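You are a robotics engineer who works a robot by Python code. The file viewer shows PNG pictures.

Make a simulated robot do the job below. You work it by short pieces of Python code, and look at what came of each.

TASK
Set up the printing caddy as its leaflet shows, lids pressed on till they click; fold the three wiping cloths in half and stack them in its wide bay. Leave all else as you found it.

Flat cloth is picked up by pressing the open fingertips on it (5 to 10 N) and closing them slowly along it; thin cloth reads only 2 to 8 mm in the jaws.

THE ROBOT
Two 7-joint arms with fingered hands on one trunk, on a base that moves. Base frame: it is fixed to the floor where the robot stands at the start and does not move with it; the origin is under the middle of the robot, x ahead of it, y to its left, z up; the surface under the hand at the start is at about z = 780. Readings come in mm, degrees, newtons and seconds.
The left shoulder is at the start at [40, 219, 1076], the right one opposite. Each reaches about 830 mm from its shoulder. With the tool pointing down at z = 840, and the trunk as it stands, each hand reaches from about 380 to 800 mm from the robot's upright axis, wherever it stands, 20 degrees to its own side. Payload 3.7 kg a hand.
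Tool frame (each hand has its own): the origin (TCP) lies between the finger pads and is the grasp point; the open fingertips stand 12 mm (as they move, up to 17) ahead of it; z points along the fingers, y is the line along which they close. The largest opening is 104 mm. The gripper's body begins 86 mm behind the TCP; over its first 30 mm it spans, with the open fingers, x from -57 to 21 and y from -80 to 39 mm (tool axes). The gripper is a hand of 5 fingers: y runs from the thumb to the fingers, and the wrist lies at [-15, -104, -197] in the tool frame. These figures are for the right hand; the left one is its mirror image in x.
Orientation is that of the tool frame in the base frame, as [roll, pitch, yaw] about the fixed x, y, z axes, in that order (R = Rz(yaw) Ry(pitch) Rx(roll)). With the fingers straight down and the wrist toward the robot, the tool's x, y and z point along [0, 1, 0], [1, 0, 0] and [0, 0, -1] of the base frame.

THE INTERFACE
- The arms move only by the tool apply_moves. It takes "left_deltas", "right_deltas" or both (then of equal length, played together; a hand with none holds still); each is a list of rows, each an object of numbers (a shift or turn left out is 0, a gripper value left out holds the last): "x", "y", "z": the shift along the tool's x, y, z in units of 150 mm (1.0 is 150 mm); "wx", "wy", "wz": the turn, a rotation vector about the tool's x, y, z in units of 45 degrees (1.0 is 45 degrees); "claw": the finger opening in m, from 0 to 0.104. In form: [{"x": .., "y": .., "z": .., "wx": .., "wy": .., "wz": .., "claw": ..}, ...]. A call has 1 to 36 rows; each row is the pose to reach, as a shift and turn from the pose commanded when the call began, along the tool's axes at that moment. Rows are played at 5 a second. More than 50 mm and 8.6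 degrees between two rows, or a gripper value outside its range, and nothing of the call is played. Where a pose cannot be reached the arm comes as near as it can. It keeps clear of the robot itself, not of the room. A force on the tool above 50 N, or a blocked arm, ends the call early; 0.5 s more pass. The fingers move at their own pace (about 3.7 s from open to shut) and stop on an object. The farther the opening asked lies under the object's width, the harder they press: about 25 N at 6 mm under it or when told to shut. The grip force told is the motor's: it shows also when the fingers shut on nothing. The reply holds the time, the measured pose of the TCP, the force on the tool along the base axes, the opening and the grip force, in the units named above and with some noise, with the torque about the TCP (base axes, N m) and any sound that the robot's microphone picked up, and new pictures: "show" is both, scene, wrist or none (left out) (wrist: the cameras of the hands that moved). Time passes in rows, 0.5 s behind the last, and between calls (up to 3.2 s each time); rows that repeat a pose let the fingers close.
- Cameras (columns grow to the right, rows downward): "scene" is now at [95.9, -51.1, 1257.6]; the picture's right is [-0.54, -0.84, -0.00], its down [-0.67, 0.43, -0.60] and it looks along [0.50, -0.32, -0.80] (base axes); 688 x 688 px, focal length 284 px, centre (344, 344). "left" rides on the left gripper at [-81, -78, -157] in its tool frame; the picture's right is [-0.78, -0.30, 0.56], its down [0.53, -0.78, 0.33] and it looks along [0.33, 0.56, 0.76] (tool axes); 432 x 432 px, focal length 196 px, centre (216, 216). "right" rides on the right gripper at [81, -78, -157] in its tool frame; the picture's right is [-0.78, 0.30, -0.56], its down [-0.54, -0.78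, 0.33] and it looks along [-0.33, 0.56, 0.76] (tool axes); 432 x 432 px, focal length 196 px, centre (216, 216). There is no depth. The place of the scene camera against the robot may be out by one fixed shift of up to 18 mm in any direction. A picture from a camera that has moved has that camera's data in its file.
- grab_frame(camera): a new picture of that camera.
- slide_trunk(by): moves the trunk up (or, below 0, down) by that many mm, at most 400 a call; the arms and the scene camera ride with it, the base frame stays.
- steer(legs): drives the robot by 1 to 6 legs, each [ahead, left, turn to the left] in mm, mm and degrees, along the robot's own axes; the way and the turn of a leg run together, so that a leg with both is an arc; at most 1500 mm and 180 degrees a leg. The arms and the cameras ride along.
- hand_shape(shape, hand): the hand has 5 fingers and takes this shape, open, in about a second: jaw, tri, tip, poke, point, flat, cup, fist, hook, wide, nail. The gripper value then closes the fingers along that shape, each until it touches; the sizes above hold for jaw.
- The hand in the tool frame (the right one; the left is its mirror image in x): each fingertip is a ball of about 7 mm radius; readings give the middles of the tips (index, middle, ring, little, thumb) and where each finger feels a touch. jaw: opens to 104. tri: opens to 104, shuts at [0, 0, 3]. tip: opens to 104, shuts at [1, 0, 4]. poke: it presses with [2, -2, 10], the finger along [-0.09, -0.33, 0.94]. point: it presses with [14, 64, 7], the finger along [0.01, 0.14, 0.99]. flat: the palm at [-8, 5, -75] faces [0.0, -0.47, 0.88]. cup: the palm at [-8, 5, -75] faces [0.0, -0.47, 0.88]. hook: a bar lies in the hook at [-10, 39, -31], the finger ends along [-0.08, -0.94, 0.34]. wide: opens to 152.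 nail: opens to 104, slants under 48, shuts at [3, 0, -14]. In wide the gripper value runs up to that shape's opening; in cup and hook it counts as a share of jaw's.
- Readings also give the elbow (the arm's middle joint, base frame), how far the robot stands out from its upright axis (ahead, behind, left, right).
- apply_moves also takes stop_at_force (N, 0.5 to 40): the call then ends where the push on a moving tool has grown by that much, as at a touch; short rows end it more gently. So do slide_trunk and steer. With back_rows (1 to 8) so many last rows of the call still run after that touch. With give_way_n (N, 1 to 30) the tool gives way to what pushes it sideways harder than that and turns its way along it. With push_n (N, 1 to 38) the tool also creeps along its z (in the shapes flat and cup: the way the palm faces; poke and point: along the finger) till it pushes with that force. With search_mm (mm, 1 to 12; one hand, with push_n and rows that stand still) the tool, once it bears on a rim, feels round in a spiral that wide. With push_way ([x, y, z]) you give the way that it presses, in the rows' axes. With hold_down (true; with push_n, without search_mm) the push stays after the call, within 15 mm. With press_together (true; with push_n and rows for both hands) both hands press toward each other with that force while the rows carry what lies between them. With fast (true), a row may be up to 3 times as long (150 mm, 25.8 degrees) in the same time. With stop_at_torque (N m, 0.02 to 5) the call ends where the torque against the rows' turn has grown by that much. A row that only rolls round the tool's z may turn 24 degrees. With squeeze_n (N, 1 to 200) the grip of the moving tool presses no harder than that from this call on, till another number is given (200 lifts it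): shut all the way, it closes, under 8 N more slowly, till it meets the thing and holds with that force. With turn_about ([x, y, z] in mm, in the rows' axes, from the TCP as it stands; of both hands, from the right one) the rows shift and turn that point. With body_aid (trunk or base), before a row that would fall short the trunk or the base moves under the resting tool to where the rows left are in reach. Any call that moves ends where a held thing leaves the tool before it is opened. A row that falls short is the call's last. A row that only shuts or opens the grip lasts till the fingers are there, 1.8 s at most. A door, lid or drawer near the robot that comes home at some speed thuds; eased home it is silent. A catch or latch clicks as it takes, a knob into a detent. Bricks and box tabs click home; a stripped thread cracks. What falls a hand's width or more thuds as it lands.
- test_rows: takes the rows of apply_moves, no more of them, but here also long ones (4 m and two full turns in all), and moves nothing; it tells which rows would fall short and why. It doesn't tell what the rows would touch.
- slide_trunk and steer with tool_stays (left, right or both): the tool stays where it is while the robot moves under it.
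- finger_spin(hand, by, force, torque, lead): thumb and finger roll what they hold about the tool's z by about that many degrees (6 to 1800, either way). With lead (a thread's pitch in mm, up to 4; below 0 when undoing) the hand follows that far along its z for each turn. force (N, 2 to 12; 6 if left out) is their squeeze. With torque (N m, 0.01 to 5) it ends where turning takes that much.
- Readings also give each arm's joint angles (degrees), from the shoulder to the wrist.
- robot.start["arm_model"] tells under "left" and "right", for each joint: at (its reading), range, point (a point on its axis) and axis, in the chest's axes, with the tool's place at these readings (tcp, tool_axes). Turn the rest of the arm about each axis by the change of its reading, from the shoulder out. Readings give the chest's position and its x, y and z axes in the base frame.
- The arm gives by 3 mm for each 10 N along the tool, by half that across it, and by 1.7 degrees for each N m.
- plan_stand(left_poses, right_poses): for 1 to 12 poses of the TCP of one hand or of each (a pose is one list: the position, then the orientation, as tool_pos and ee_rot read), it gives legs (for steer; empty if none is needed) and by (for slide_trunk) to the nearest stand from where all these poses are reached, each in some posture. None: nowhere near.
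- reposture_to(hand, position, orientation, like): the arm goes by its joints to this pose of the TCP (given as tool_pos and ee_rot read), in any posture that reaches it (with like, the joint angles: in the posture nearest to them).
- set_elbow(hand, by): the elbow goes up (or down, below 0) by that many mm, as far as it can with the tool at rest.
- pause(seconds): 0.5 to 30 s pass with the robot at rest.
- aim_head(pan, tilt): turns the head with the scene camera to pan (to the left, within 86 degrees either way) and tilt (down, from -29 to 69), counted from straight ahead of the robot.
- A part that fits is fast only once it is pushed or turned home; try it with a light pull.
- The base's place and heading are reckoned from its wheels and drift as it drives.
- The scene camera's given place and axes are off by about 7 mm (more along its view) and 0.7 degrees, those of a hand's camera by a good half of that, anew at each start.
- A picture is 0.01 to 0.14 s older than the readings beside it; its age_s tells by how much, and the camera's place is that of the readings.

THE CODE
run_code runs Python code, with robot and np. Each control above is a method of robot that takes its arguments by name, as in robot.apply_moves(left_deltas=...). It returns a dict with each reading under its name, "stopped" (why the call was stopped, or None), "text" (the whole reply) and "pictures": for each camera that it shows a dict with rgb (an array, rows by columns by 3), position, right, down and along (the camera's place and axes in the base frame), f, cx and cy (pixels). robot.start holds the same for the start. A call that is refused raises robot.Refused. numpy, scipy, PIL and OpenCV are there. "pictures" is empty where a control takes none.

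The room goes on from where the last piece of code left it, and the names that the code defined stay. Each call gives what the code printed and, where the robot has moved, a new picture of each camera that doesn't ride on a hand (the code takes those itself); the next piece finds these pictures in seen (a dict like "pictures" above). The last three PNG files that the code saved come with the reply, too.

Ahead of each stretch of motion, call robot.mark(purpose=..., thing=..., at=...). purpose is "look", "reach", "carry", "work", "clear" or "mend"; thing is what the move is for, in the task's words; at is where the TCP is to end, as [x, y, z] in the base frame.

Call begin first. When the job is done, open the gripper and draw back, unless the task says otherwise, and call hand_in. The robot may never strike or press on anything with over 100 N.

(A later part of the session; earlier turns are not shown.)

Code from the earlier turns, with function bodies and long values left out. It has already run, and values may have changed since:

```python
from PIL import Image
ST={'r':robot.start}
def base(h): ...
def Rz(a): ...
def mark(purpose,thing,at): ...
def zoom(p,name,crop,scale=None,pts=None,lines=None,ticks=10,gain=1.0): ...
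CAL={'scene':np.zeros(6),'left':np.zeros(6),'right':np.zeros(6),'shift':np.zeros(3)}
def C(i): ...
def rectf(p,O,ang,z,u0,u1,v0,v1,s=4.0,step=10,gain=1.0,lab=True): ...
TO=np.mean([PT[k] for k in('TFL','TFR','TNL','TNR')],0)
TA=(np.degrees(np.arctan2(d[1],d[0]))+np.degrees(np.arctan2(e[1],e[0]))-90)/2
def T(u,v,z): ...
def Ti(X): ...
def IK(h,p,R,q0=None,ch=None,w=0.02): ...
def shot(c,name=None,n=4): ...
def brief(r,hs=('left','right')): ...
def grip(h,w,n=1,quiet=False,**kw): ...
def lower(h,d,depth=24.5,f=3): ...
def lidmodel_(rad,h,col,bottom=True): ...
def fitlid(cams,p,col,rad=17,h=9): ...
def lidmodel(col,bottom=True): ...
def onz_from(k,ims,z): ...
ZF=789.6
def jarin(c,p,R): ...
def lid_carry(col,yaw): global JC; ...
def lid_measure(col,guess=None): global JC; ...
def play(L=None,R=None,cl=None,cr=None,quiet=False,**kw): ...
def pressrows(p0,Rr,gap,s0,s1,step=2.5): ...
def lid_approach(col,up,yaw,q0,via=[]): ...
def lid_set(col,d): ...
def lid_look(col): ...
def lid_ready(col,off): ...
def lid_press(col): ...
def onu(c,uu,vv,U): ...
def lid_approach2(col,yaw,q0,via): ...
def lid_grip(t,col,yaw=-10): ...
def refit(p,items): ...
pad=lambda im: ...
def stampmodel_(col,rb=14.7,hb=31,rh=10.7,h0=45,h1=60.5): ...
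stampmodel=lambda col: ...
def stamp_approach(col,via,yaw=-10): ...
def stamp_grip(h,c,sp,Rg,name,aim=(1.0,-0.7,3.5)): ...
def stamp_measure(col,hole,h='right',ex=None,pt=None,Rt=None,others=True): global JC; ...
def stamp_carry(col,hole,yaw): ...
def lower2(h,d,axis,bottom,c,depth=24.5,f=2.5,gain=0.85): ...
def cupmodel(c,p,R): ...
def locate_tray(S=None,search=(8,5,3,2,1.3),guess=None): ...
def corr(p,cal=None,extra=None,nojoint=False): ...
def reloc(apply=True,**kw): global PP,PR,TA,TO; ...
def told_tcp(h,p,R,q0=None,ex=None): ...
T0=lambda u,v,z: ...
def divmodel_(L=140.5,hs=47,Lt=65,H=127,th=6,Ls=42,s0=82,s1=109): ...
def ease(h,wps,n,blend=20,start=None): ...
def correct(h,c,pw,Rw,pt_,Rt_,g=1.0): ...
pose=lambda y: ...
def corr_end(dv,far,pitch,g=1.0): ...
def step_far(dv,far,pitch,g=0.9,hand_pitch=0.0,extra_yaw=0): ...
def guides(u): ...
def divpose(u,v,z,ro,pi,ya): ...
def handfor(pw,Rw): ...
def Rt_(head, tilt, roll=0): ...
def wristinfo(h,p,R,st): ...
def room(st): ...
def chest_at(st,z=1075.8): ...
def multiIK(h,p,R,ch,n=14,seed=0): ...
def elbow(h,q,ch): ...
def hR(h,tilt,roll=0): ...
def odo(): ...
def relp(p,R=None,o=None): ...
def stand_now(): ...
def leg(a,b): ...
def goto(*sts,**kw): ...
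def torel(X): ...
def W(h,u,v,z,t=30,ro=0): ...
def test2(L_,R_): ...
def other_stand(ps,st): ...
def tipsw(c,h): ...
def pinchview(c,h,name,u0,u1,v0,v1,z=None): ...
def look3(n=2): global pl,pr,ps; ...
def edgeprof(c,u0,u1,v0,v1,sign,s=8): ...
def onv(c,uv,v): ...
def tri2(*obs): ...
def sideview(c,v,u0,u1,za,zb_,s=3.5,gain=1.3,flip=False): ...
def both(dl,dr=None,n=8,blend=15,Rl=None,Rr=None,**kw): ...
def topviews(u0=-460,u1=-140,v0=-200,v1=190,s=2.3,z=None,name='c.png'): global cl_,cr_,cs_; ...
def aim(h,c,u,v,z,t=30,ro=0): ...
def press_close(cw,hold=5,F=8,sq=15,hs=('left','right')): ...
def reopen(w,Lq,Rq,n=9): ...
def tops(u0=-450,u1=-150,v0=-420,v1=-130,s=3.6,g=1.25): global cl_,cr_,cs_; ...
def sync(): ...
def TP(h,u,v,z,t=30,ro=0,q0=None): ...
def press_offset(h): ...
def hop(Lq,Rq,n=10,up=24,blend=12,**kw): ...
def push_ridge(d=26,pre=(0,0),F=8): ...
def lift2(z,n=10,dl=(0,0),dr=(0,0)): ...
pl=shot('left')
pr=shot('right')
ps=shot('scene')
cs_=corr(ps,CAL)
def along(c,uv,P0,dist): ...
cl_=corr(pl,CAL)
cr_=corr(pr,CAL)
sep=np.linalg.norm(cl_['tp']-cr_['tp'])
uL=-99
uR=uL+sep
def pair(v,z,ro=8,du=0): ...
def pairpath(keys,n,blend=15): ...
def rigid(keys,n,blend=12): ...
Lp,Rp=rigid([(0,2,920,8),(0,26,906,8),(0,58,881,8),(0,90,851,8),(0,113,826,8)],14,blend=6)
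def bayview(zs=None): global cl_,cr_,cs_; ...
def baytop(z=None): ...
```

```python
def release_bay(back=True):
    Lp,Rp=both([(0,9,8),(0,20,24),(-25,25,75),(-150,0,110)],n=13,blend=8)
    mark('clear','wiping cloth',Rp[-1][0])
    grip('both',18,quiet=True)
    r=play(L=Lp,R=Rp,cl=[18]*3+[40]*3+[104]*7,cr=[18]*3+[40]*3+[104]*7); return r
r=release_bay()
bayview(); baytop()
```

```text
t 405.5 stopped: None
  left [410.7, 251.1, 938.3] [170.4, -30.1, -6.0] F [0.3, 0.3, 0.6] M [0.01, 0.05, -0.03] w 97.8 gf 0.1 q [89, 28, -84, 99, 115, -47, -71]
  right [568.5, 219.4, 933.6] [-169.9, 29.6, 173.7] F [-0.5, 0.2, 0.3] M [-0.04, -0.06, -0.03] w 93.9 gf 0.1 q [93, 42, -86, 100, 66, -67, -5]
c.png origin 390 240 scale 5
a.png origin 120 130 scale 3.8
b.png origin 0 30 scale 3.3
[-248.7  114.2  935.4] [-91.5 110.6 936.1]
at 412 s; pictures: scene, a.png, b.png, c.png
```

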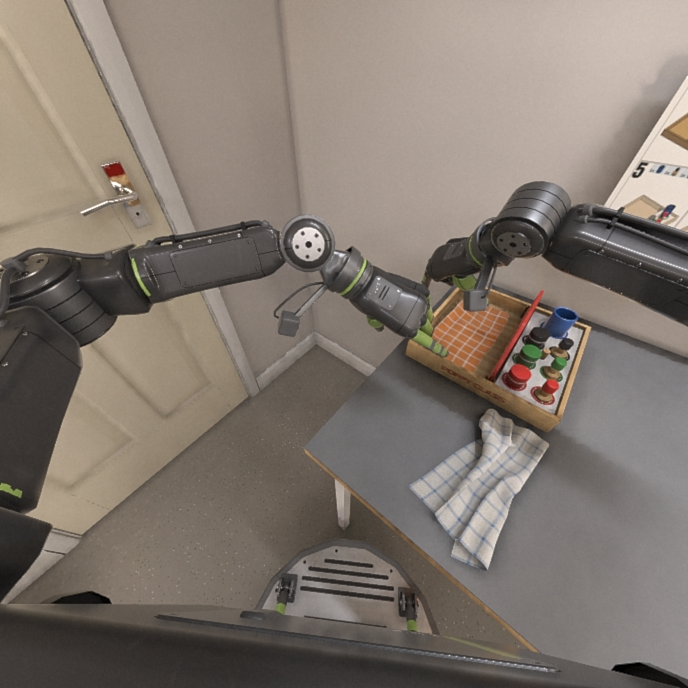

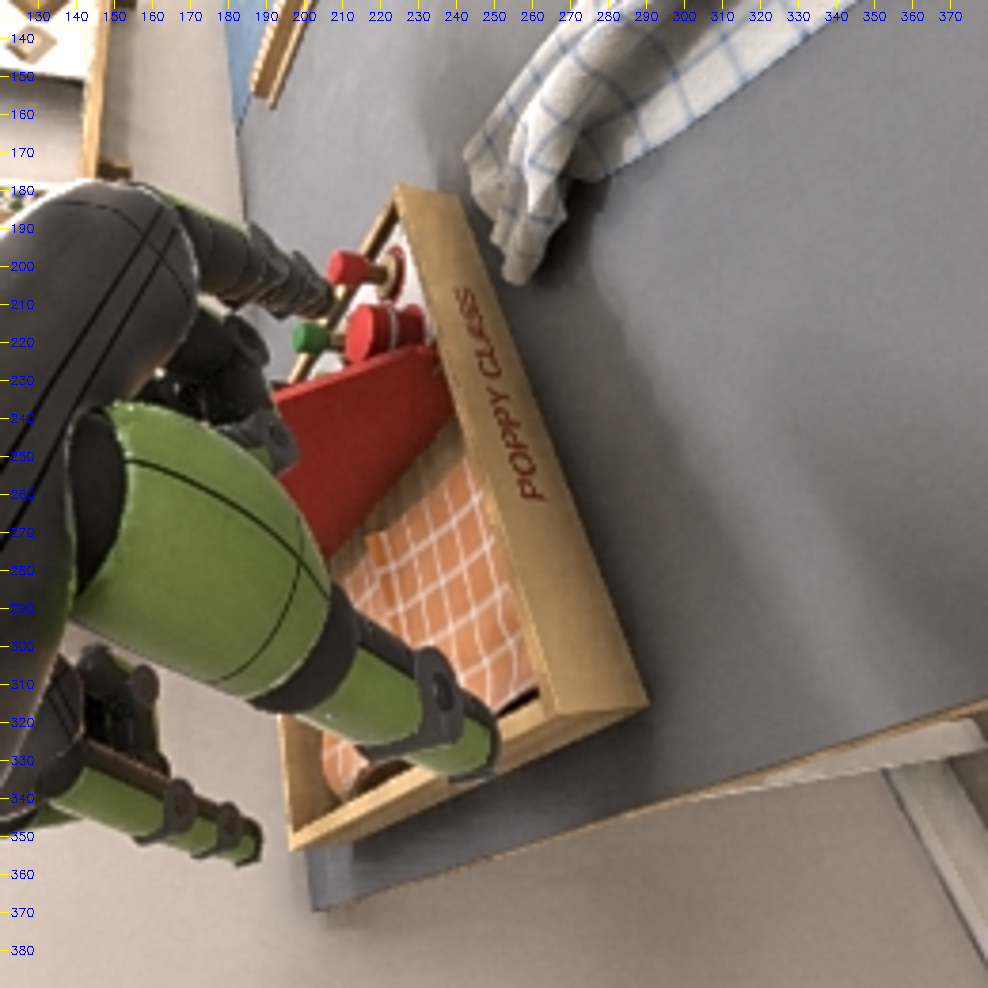

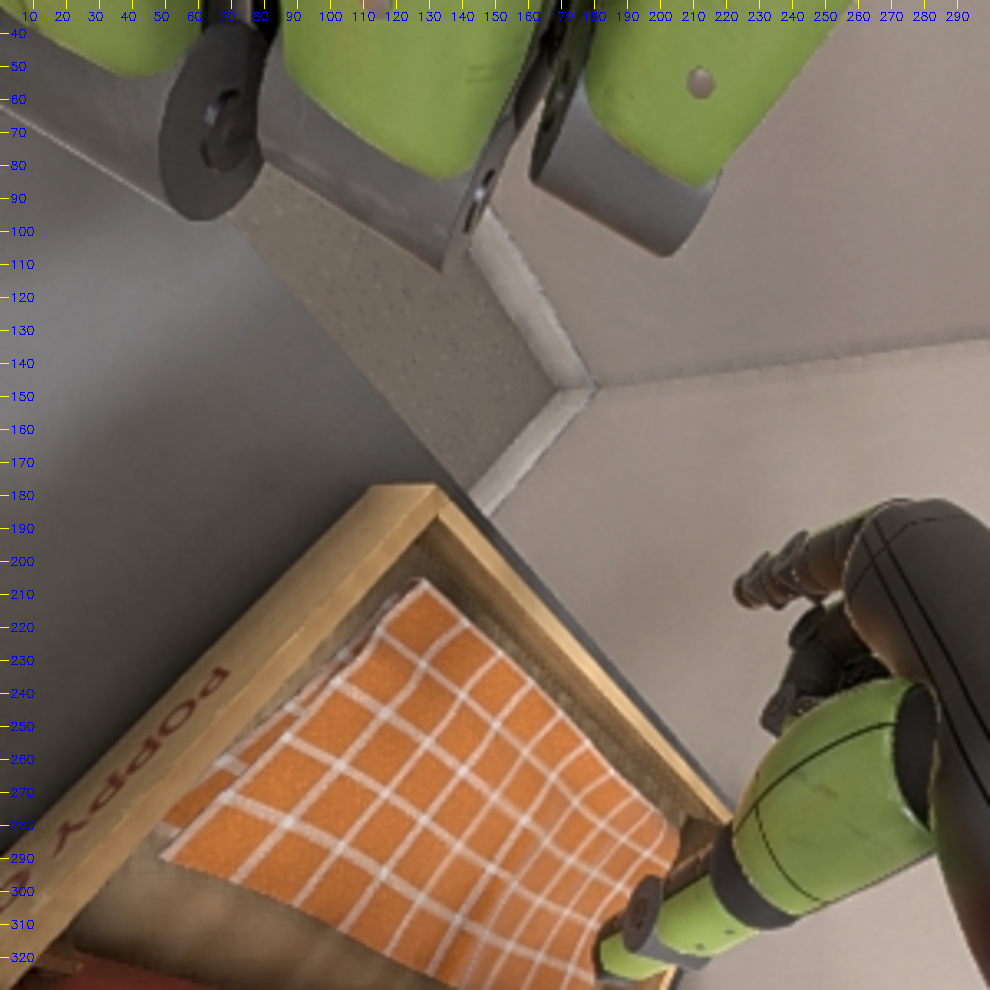

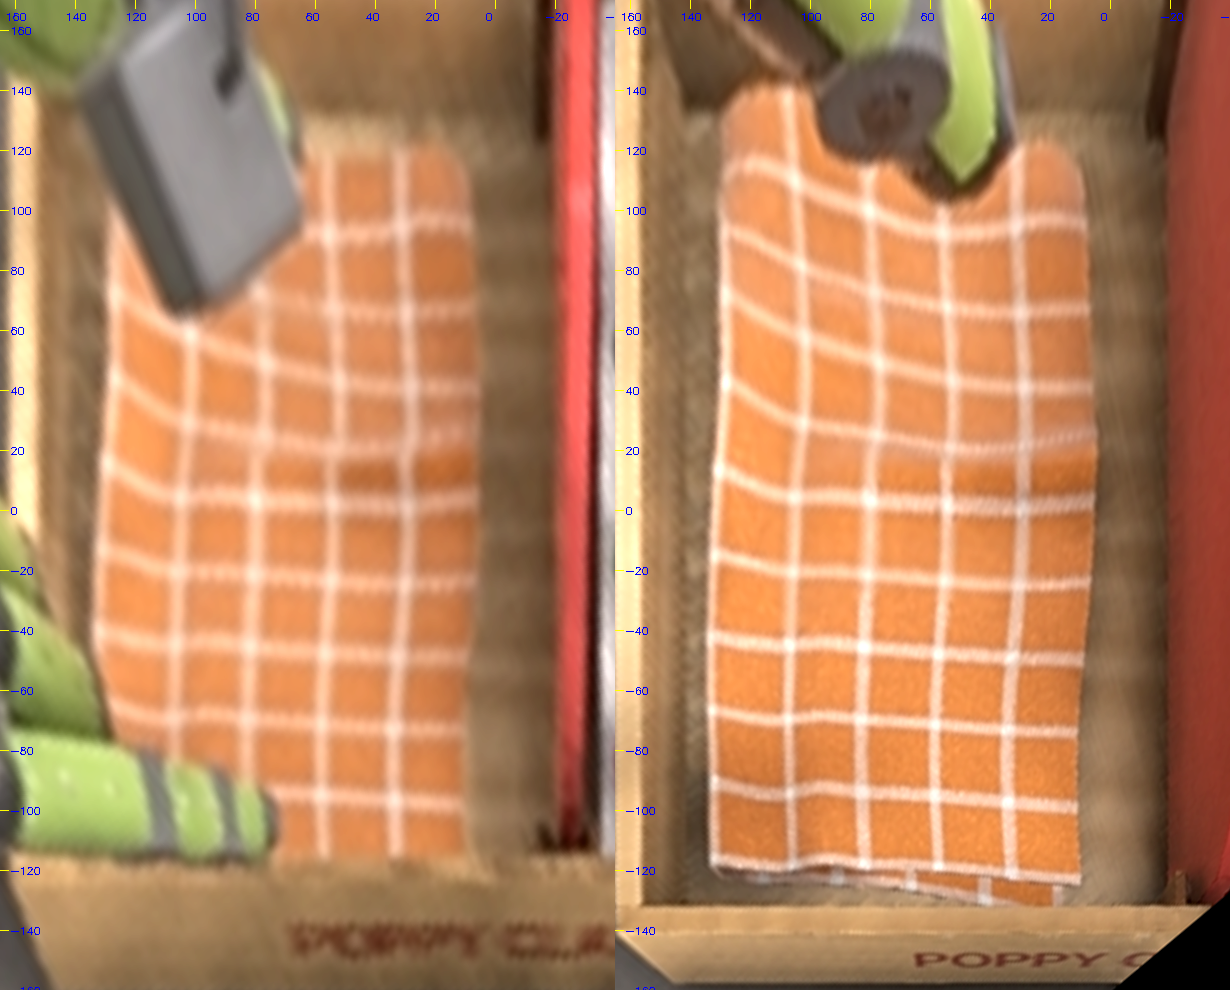

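```python
mark('reach','teal wiping cloth',T(-200,-575,930))
r=goto((-795,-611,20))
c=reloc(); print(stand_now())
tops(u0=-460,u1=-150,v0=-740,v1=-410,s=3)
```

```text
legs [[-370.4 -421.5  -14.3]]
t 415.8 stopped: None
  left [186.9, -344.2, 939.1] [170.4, -30.1, -19.8] F [0.1, 0.1, 0.2] M [0.0, 0.02, -0.01] w 97.8 gf 0.0 q [89, 28, -84, 99, 115, -47, -71]
  right [332.6, -412.1, 933.9] [-170.0, 29.6, 159.8] F [-0.5, 0.2, 0.0] M [-0.01, -0.1, -0.03] w 93.9 gf 0.0 q [93, 42, -86, 100, 66, -67, -5]
stand [-801.7 -589.8   20. ]
  scene/b0 147/258 0.26
  ex scene [0.0, -0.01, 0.91, -0.01, -0.08, -0.0]
tray shift [ 0.8 14.9 -0. ] 0.36
[-803.5 -599.6   19.7]
left tcp [-362.5 -523.3  936. ] tips [array([-376.1, -578.5,  942.3]), array([-347.4, -466.2,  925.2])]
right tcp [-210.4 -565.6  936.1] tips [array([-195. , -510.4,  925.5]), array([-224.3, -622.1,  943.2])]
at 426 s; pictures: scene, a.png, b.png, c.png
```

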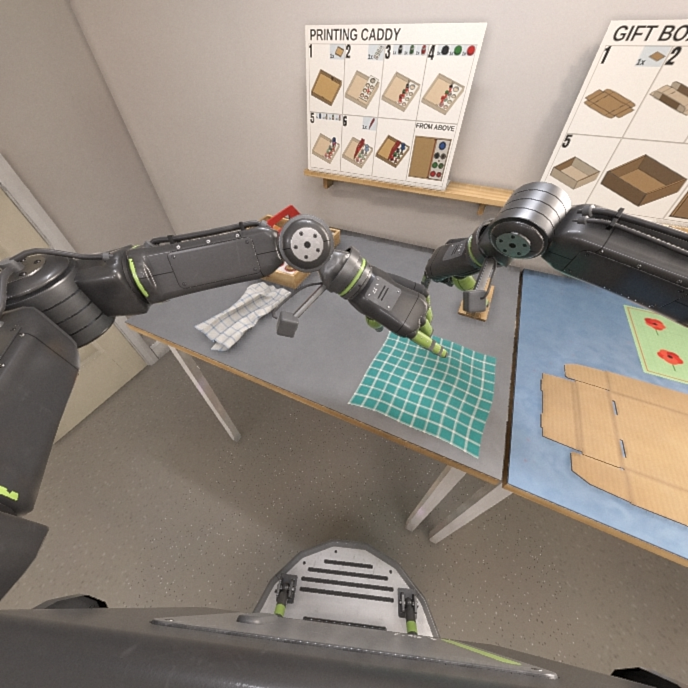

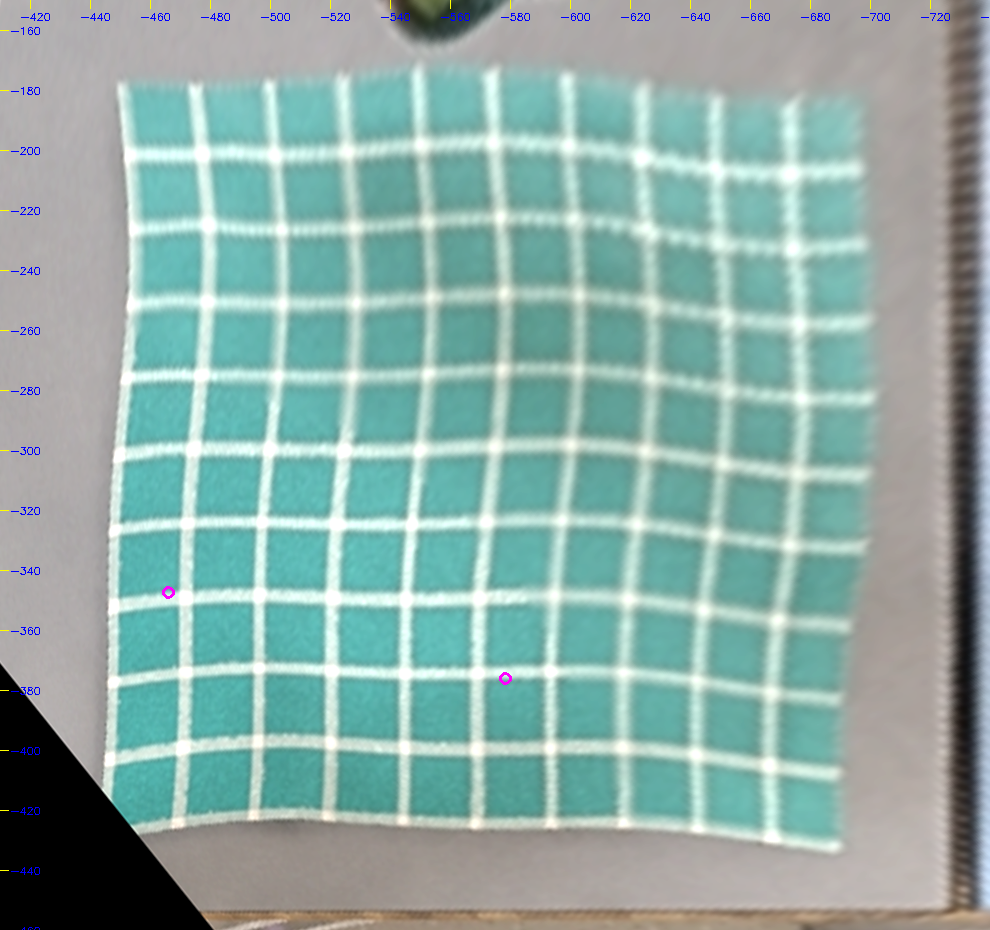

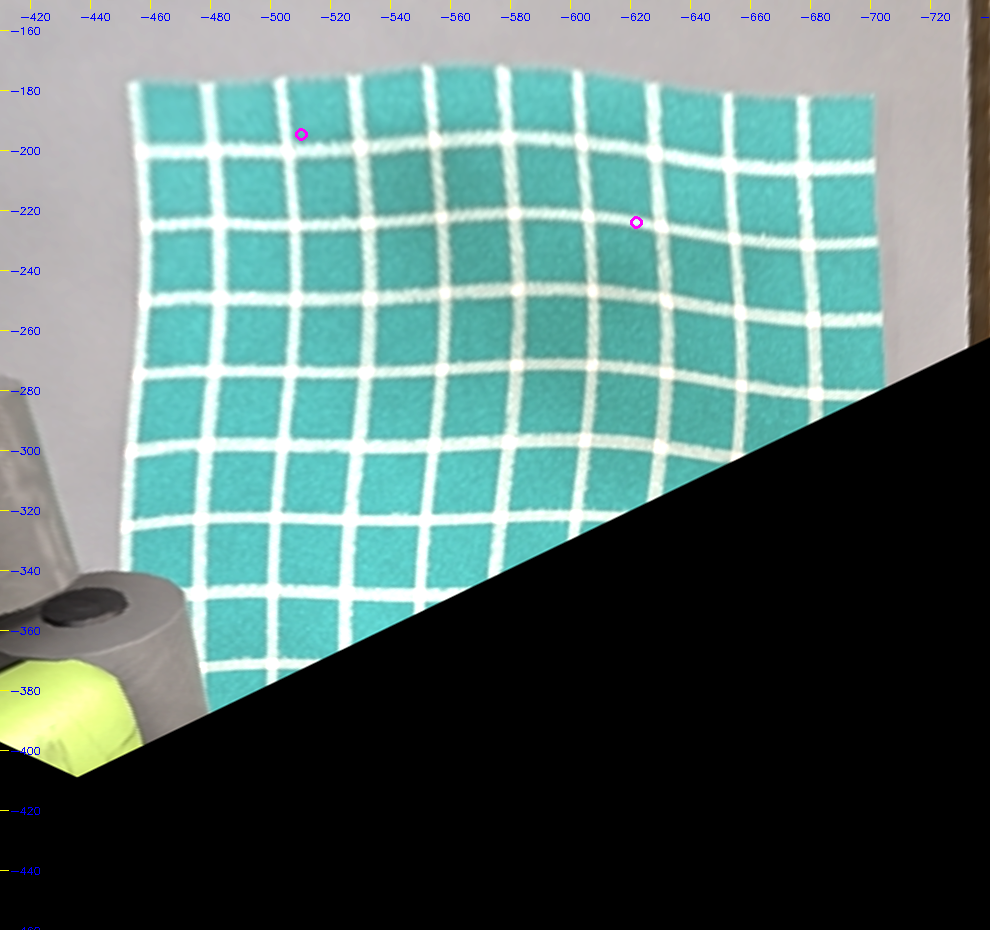

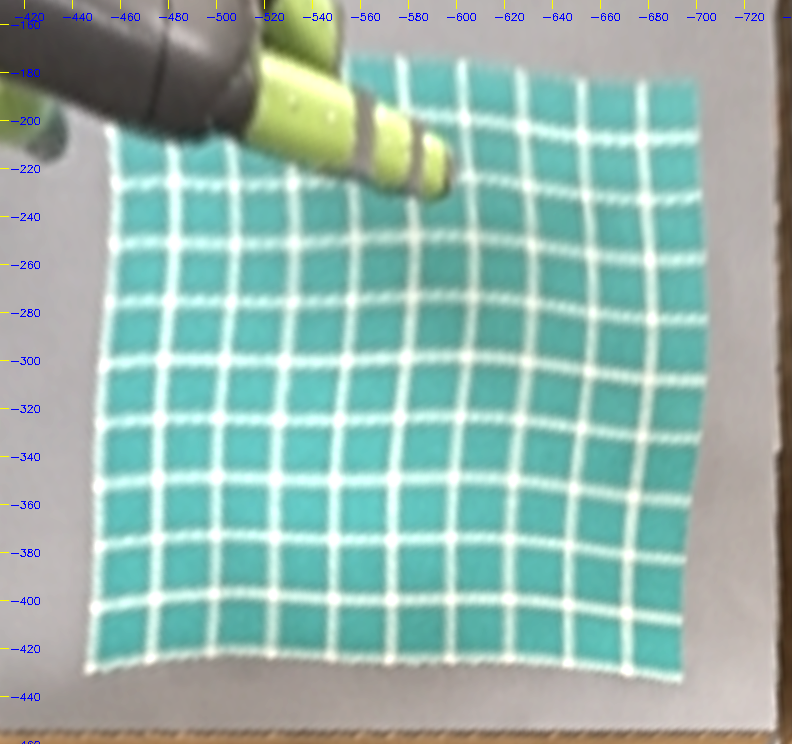

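```python
def push_both(d=13,F=6.5,dl=None,dr=None):
    E=Rz(TA); sync(); (a,A),(b,B)=base('left'),base('right')
    dl=d if dl is None else dl; dr=d if dr is None else dr
    s=np.array([0]*3+[0.25,0.5,0.75,1,1])
    r=play(L=[(a+E@[0,-dl*x,0],A) for x in s],R=[(b+E@[0,dr*x,0],B) for x in s],push_n=F); sync(); return r
sync()
Lq=TP('left',-249,-490,792); Rq=TP('right',-233,-658,792)
Lp=ease('left',[TP('left',-290,-480,850),Lq],12,blend=30); Rp=ease('right',[TP('right',-225,-665,870),Rq],12,blend=30)
test2(Lp,Rp)
mark('reach','teal wiping cloth',Rq[0])
r=play(L=Lp,R=Rp,cl=104,cr=104)
look3(2); cl_=corr(pl,CAL); cr_=corr(pr,CAL); print([Ti(x) for x in tipsw(cl_,'left')],[Ti(x) for x in tipsw(cr_,'right')])
mark('work','teal wiping cloth',Rq[0]+Rz(TA)@[0,13,-3])
r=push_both(13)
tops(u0=-460,u1=-150,v0=-740,v1=-410,s=3)
```

```text
every row is in reach
left fingertips at the last pose, as now bent (base frame): [[296.0, -388.0, 793.0], [289.0, -325.0, 839.0], [300.0, -323.0, 855.0], [307.0, -323.0, 866.0], [317.0, -272.0, 793.0]]
right fingertips at the last pose, as now bent (base frame): [[304.0, -443.0, 785.0], [275.0, -500.0, 832.0], [285.0, -505.0, 849.0], [291.0, -508.0, 859.0], [282.0, -558.0, 786.0]]
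t 431.3 stopped: None
  left [304.3, -331.2, 795.1] [179.9, -30.4, -10.4] F [-0.3, 0.0, 0.5] M [0.03, -0.02, 0.04] w 97.8 gf 0.0 q [80, 15, -94, 73, 104, -38, -74]
  right [291.7, -500.6, 788.1] [-179.5, 29.9, 169.7] F [-0.7, 0.2, 0.0] M [-0.02, -0.11, -0.05] w 93.9 gf 0.0 q [73, 65, -90, 108, 67, -33, -29]
[array([-248.8, -546.9,  789.5]), array([-248.5, -429.7,  789.5])] [array([-233.1, -600.7,  790. ]), array([-233.6, -717.5,  790.2])]
t 438.0 stopped: None
  left [307.7, -342.8, 791.0] [179.5, -30.6, -10.1] F [0.3, 3.4, 6.3] M [-0.1, 0.03, 0.03] w 92.2 gf 0.0 q [79, 13, -93, 70, 103, -37, -74]
  right [298.9, -488.9, 784.1] [-179.8, 30.2, 169.5] F [-0.9, -2.3, 5.1] M [0.07, -0.13, -0.09] w 94.6 gf 0.0 q [72, 63, -89, 106, 66, -33, -28]
  > left_touch: [[-2.9, 55.4, 8.6], -, -, -, [-3.0, -59.7, 6.8]]
  > right_touch: [[2.8, 60.3, 6.6], -, -, -, [3.1, -61.5, 7.2]]
left tcp [-244.8 -503.6  788.3] tips [array([-243.2, -558.4,  786.8]), array([-244.2, -443.6,  785.6])]
right tcp [-230.1 -643.7  789.9] tips [array([-229.4, -585.4,  789.7]), array([-229.1, -704.8,  787.4])]
at 444 s; pictures: scene, a.png, b.png, c.png
```

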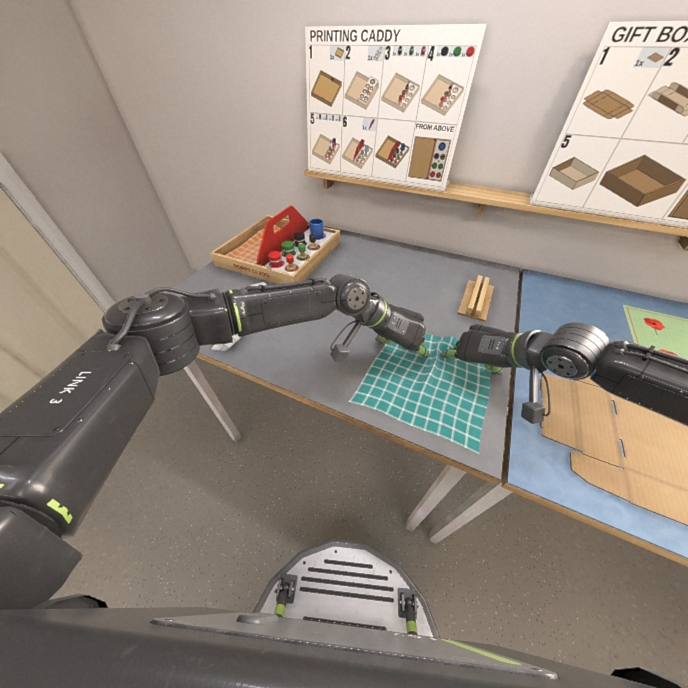

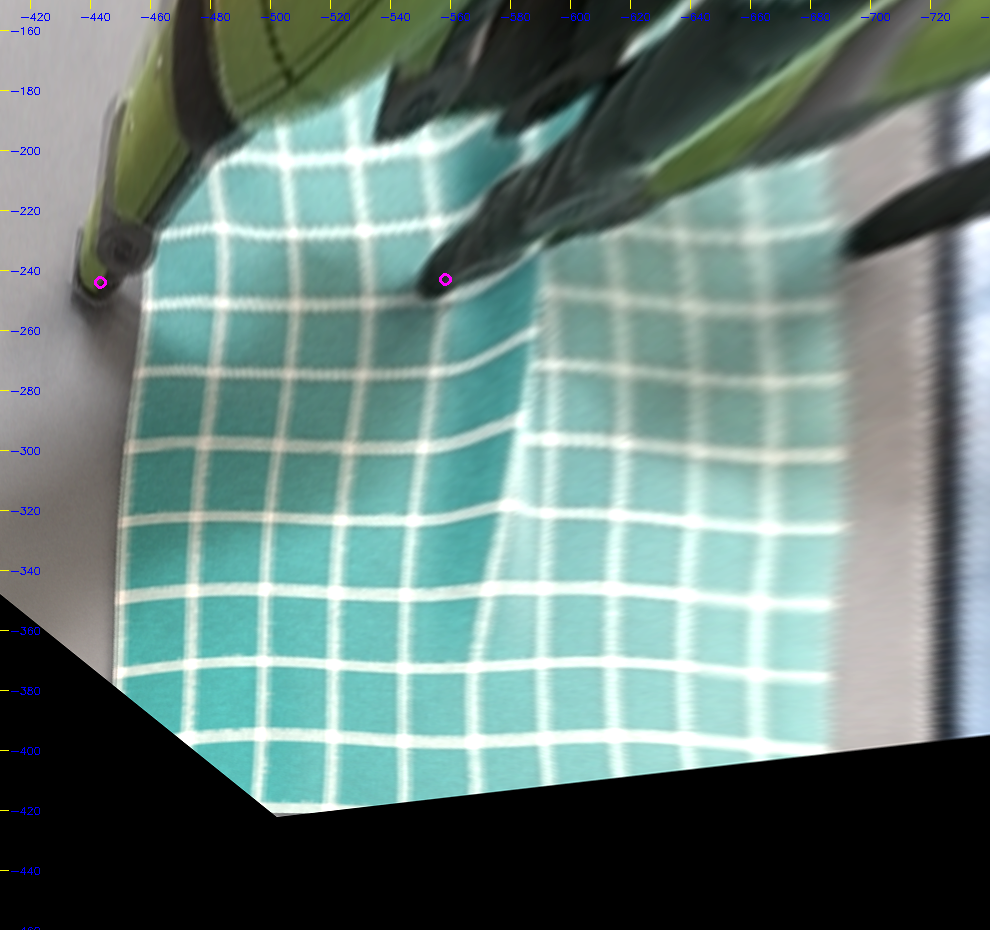

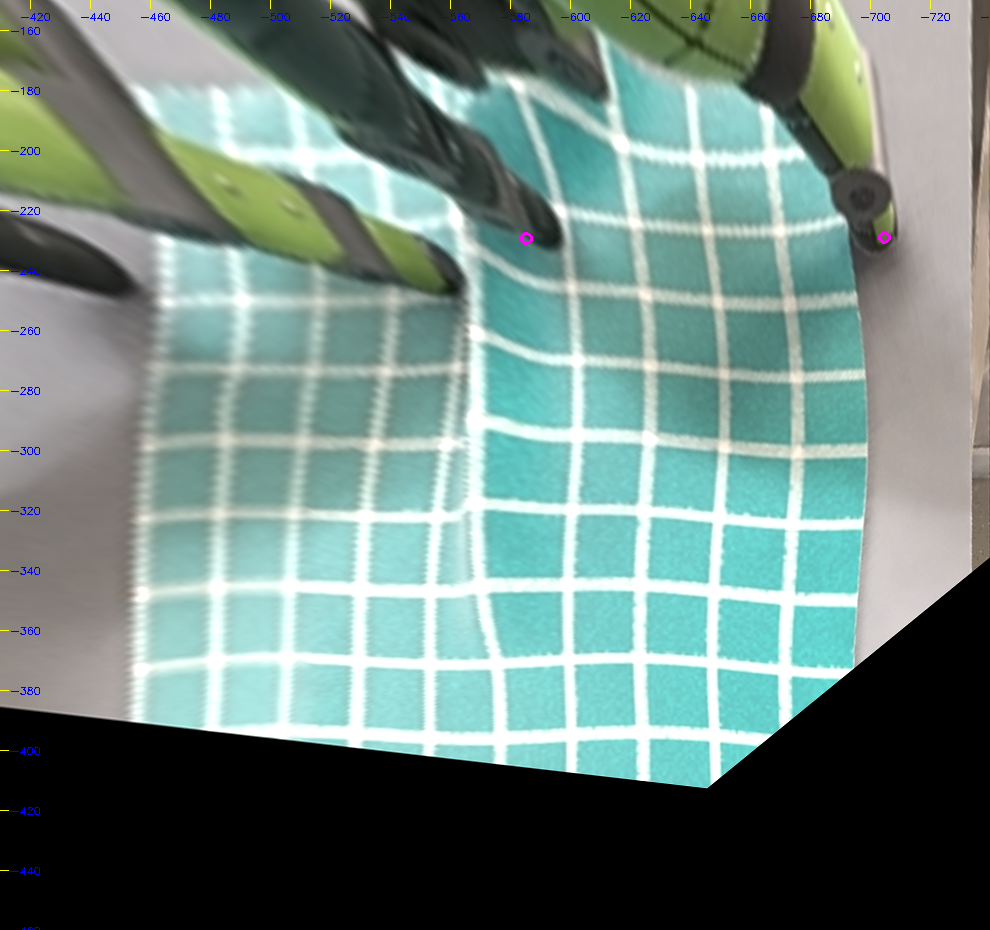

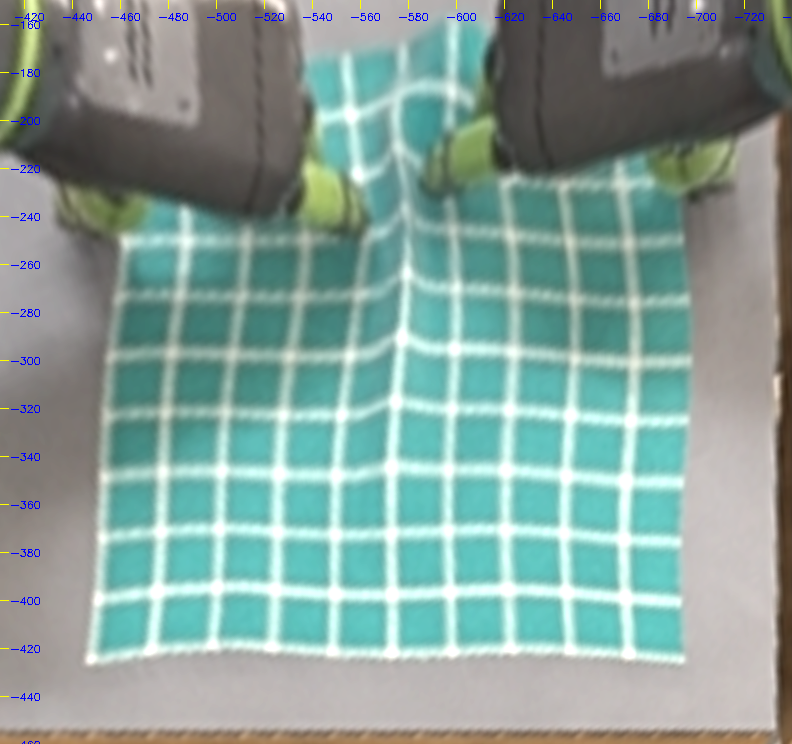

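```python
E=Rz(TA); sync(); (a,A),(b,B)=base('left'),base('right')
Lq=TP('left',-386,-487.5,792); Rq=TP('right',-370,-657,792)
out=[]
for h,p,R,q,sg in (('left',a,A,Lq,-1),('right',b,B,Rq,1)):
    off=press_offset(h); p1=p+E@[0,4*sg,0]
    P_=ease(h,[(p1+E@[0,-6*sg,26],R),(q[0]+[0,0,22],q[1]),q],11,blend=10,start=(p1,R))
    out.append([(p1,R)]*2+[(x-off*min(1,(i+1)/2),Rr) for i,(x,Rr) in enumerate(P_)])
test2(*out)
mark('reach','teal wiping cloth',Rq[0])
r=play(L=out[0],R=out[1],quiet=True); sync(); brief(r)
tops(u0=-460,u1=-150,v0=-740,v1=-410,s=3)
```

```text
every row is in reach
left fingertips at the last pose, as now bent (base frame): [[163.0, -356.0, 792.0], [154.0, -299.0, 841.0], [165.0, -297.0, 856.0], [172.0, -297.0, 868.0], [180.0, -249.0, 795.0]]
right fingertips at the last pose, as now bent (base frame): [[168.0, -424.0, 785.0], [140.0, -474.0, 834.0], [149.0, -480.0, 850.0], [156.0, -482.0, 861.0], [146.0, -531.0, 788.0]]
t 450.2 stopped: None
  left [170.4, -305.0, 796.3] [-179.9, -29.9, -10.1] F [0.2, 0.0, 0.3] M [0.03, 0.02, 0.02] w 100.0 gf 0.1 q [84, 32, -103, 110, 74, -30, -36]
  right [157.2, -474.9, 789.5] [-179.5, 29.5, 169.8] F [-0.7, 0.3, 0.1] M [-0.04, -0.11, -0.05] w 104.0 gf 0.1 q [63, 74, -87, 136, 37, -42, 1]
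left tcp [-386.2 -488.2  793. ] tips [array([-385. , -542.5,  788.6]), array([-385.1, -430.3,  791.8])]
right tcp [-371.7 -658.3  792.9] tips [array([-372.2, -599.7,  790.4]), array([-370.4, -717.7,  791.8])]
at 450 s; pictures: scene, a.png, b.png, c.png
```

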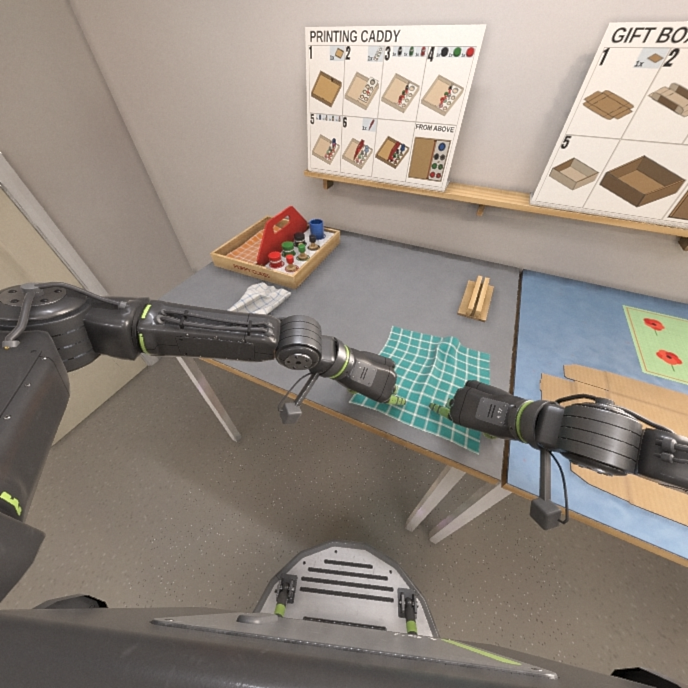

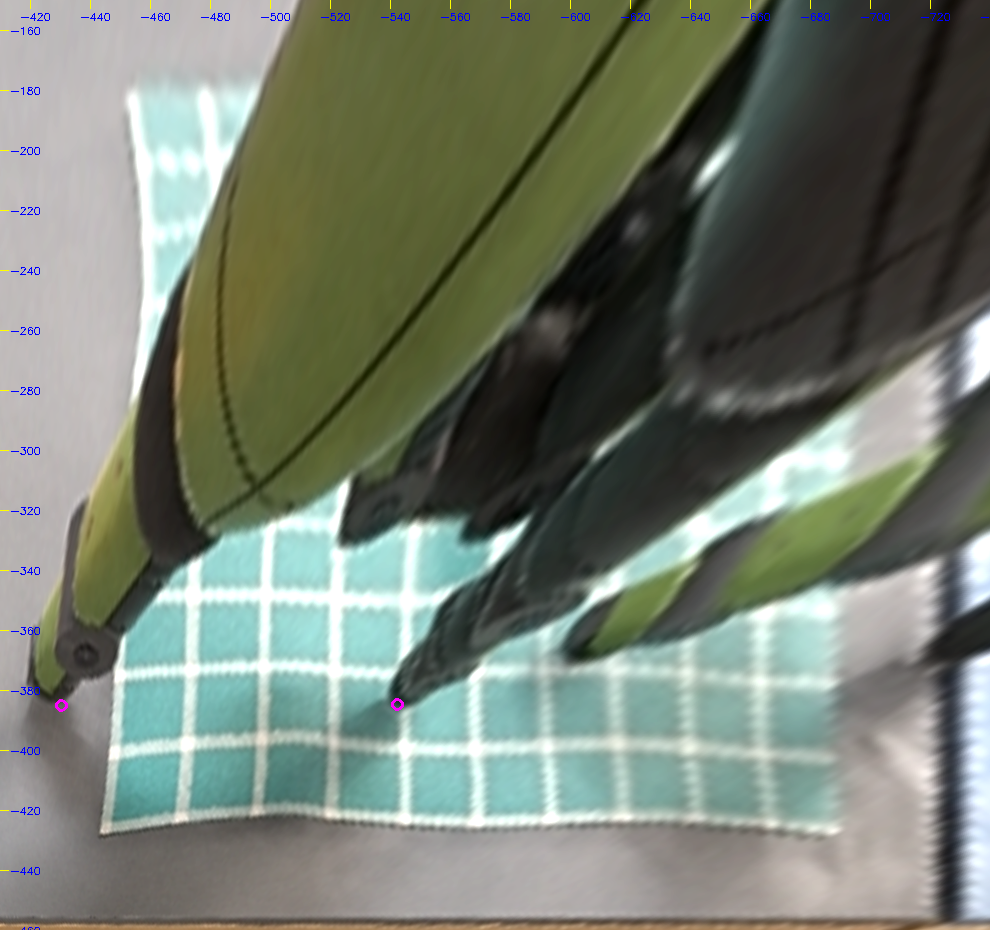

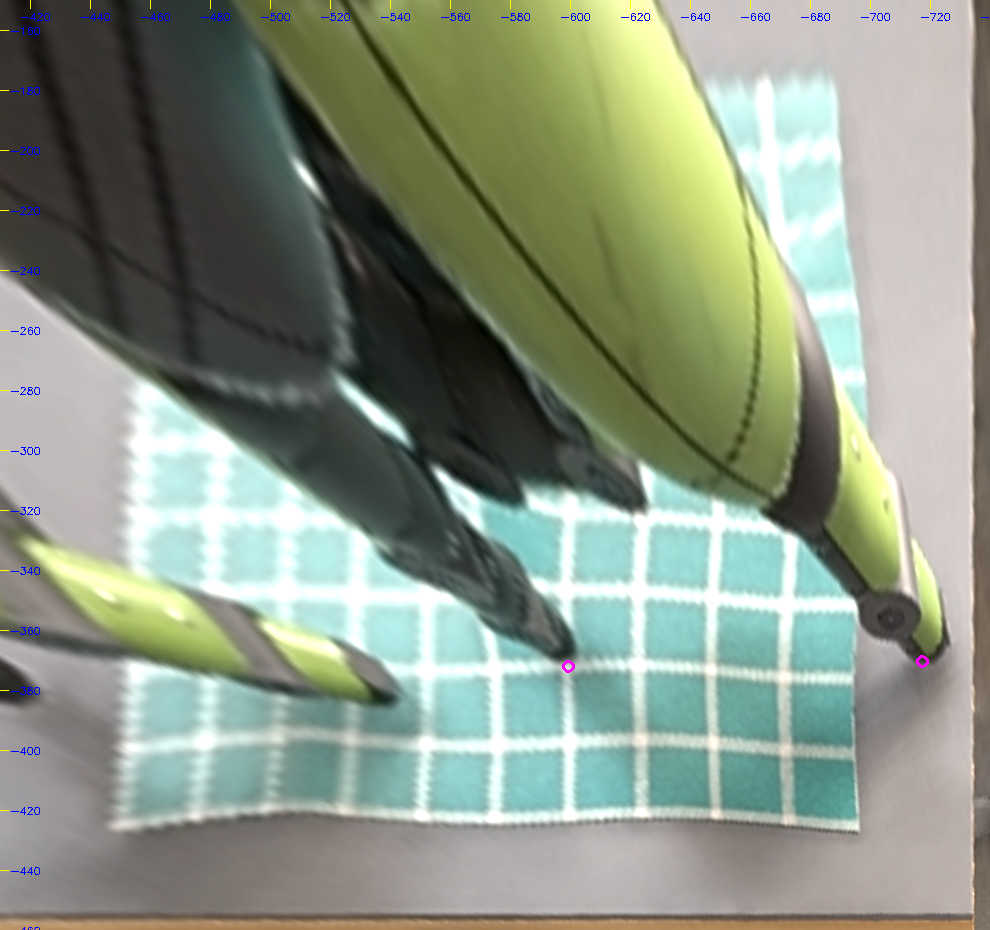

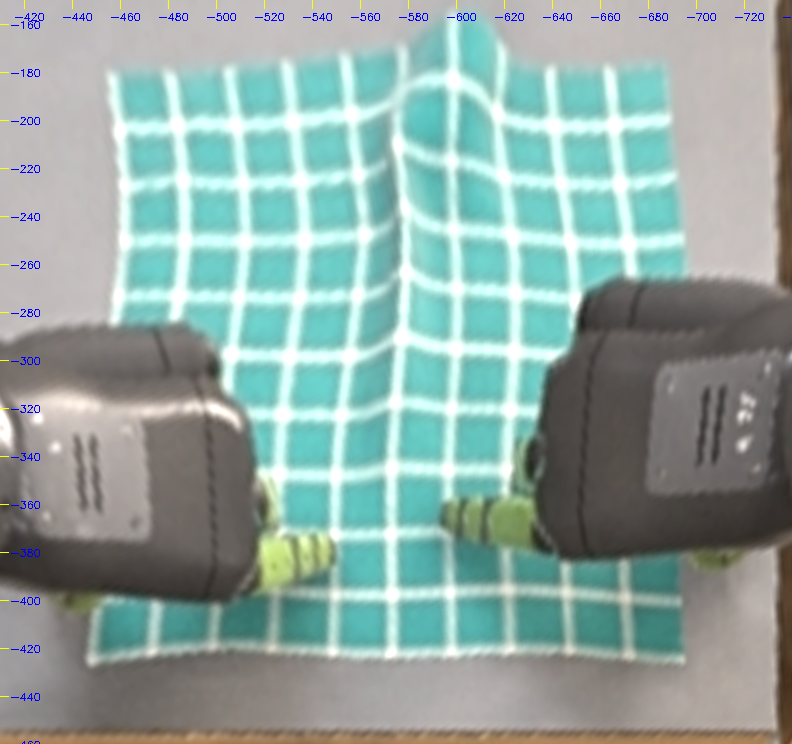

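```python
mark('work','teal wiping cloth',Rq[0]+Rz(TA)@[0,16,-3])
r=push_both(16)
Lq=TP('left',-398,-569,815); Rq=TP('right',-216,-579,818)
sync(); out=[]
for h,q,via in (('left',Lq,TP('left',-400,-520,830)),('right',Rq,TP('right',-240,-640,835))):
    a,A=base(h); off=press_offset(h); sg=1 if h=='left' else -1
    P_=ease(h,[(a+Rz(TA)@[0,6*sg,35],A),via,q],15,blend=18); out.append([(p-off*min(1,(i+1)/2),R) for i,(p,R) in enumerate(P_)])
# the left hand waits until the right one has gone ahead
Lp=out[0][:4]+ease('left',[(out[0][3][0]+[0,0,6],out[0][3][1]),Lq],11,blend=5,start=out[0][3]); Lp=Lp[:-1]+[out[0][-1]]
print(np.round([np.r_[Ti(a[0]),Ti(b[0])] for a,b in zip(Lp,out[1])]))
test2(Lp,out[1]);
tops(u0=-460,u1=-150,v0=-740,v1=-410,s=3)
```

```text
t 452.3 stopped: None
  left [172.5, -321.1, 789.9] [179.9, -30.0, -9.7] F [0.7, 3.0, 4.9] M [-0.07, 0.0, 0.06] w 97.4 gf 0.2 q [83, 29, -103, 108, 71, -31, -34]
  right [163.7, -459.3, 784.5] [-179.8, 29.7, 169.5] F [-1.3, -1.6, 4.9] M [0.06, -0.12, -0.09] w 90.9 gf 0.0 q [62, 70, -87, 134, 35, -43, 3]
  > left_touch: [[-2.9, 60.0, 7.1], -, -, -, [-2.1, -62.0, 6.6]]
  > right_touch: [[2.9, 60.5, 6.8], -, -, -, [3.4, -62.2, 7.2]]
[[-380. -504.  794. -365. -644.  792.]
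 [-380. -502.  801. -365. -646.  803.]
 [-380. -501.  808. -361. -648.  817.]
 [-380. -500.  816. -346. -648.  825.]
 [-380. -500.  819. -329. -647.  826.]
 [-382. -505.  822. -311. -646.  828.]
 [-384. -513.  822. -293. -645.  830.]
 [-385. -521.  821. -276. -644.  831.]
 [-387. -529.  820. -258. -643.  833.]
 [-389. -537.  820. -241. -638.  833.]
 [-391. -545.  819. -231. -624.  830.]
 [-393. -553.  819. -225. -609.  825.]
 [-395. -561.  818. -220. -596.  822.]
 [-397. -567.  818. -216. -586.  819.]
 [-397. -569.  821. -214. -581.  818.]]
every row is in reach
left fingertips at the last pose, as now bent (base frame): [[134.0, -441.0, 816.0], [128.0, -376.0, 862.0], [139.0, -374.0, 878.0], [145.0, -374.0, 889.0], [155.0, -323.0, 817.0]]
right fingertips at the last pose, as now bent (base frame): [[333.0, -366.0, 814.0], [305.0, -424.0, 860.0], [314.0, -430.0, 877.0], [321.0, -432.0, 887.0], [311.0, -484.0, 815.0]]
left tcp [-381.3 -505.7  788. ] tips [array([-379. , -565.7,  787.2]), array([-380. , -444.9,  787. ])]
right tcp [-368.1 -639.4  790.1] tips [array([-367.6, -579.2,  789.9]), array([-366.4, -699.7,  788.6])]
at 459 s; pictures: scene, a.png, b.png, c.png
```

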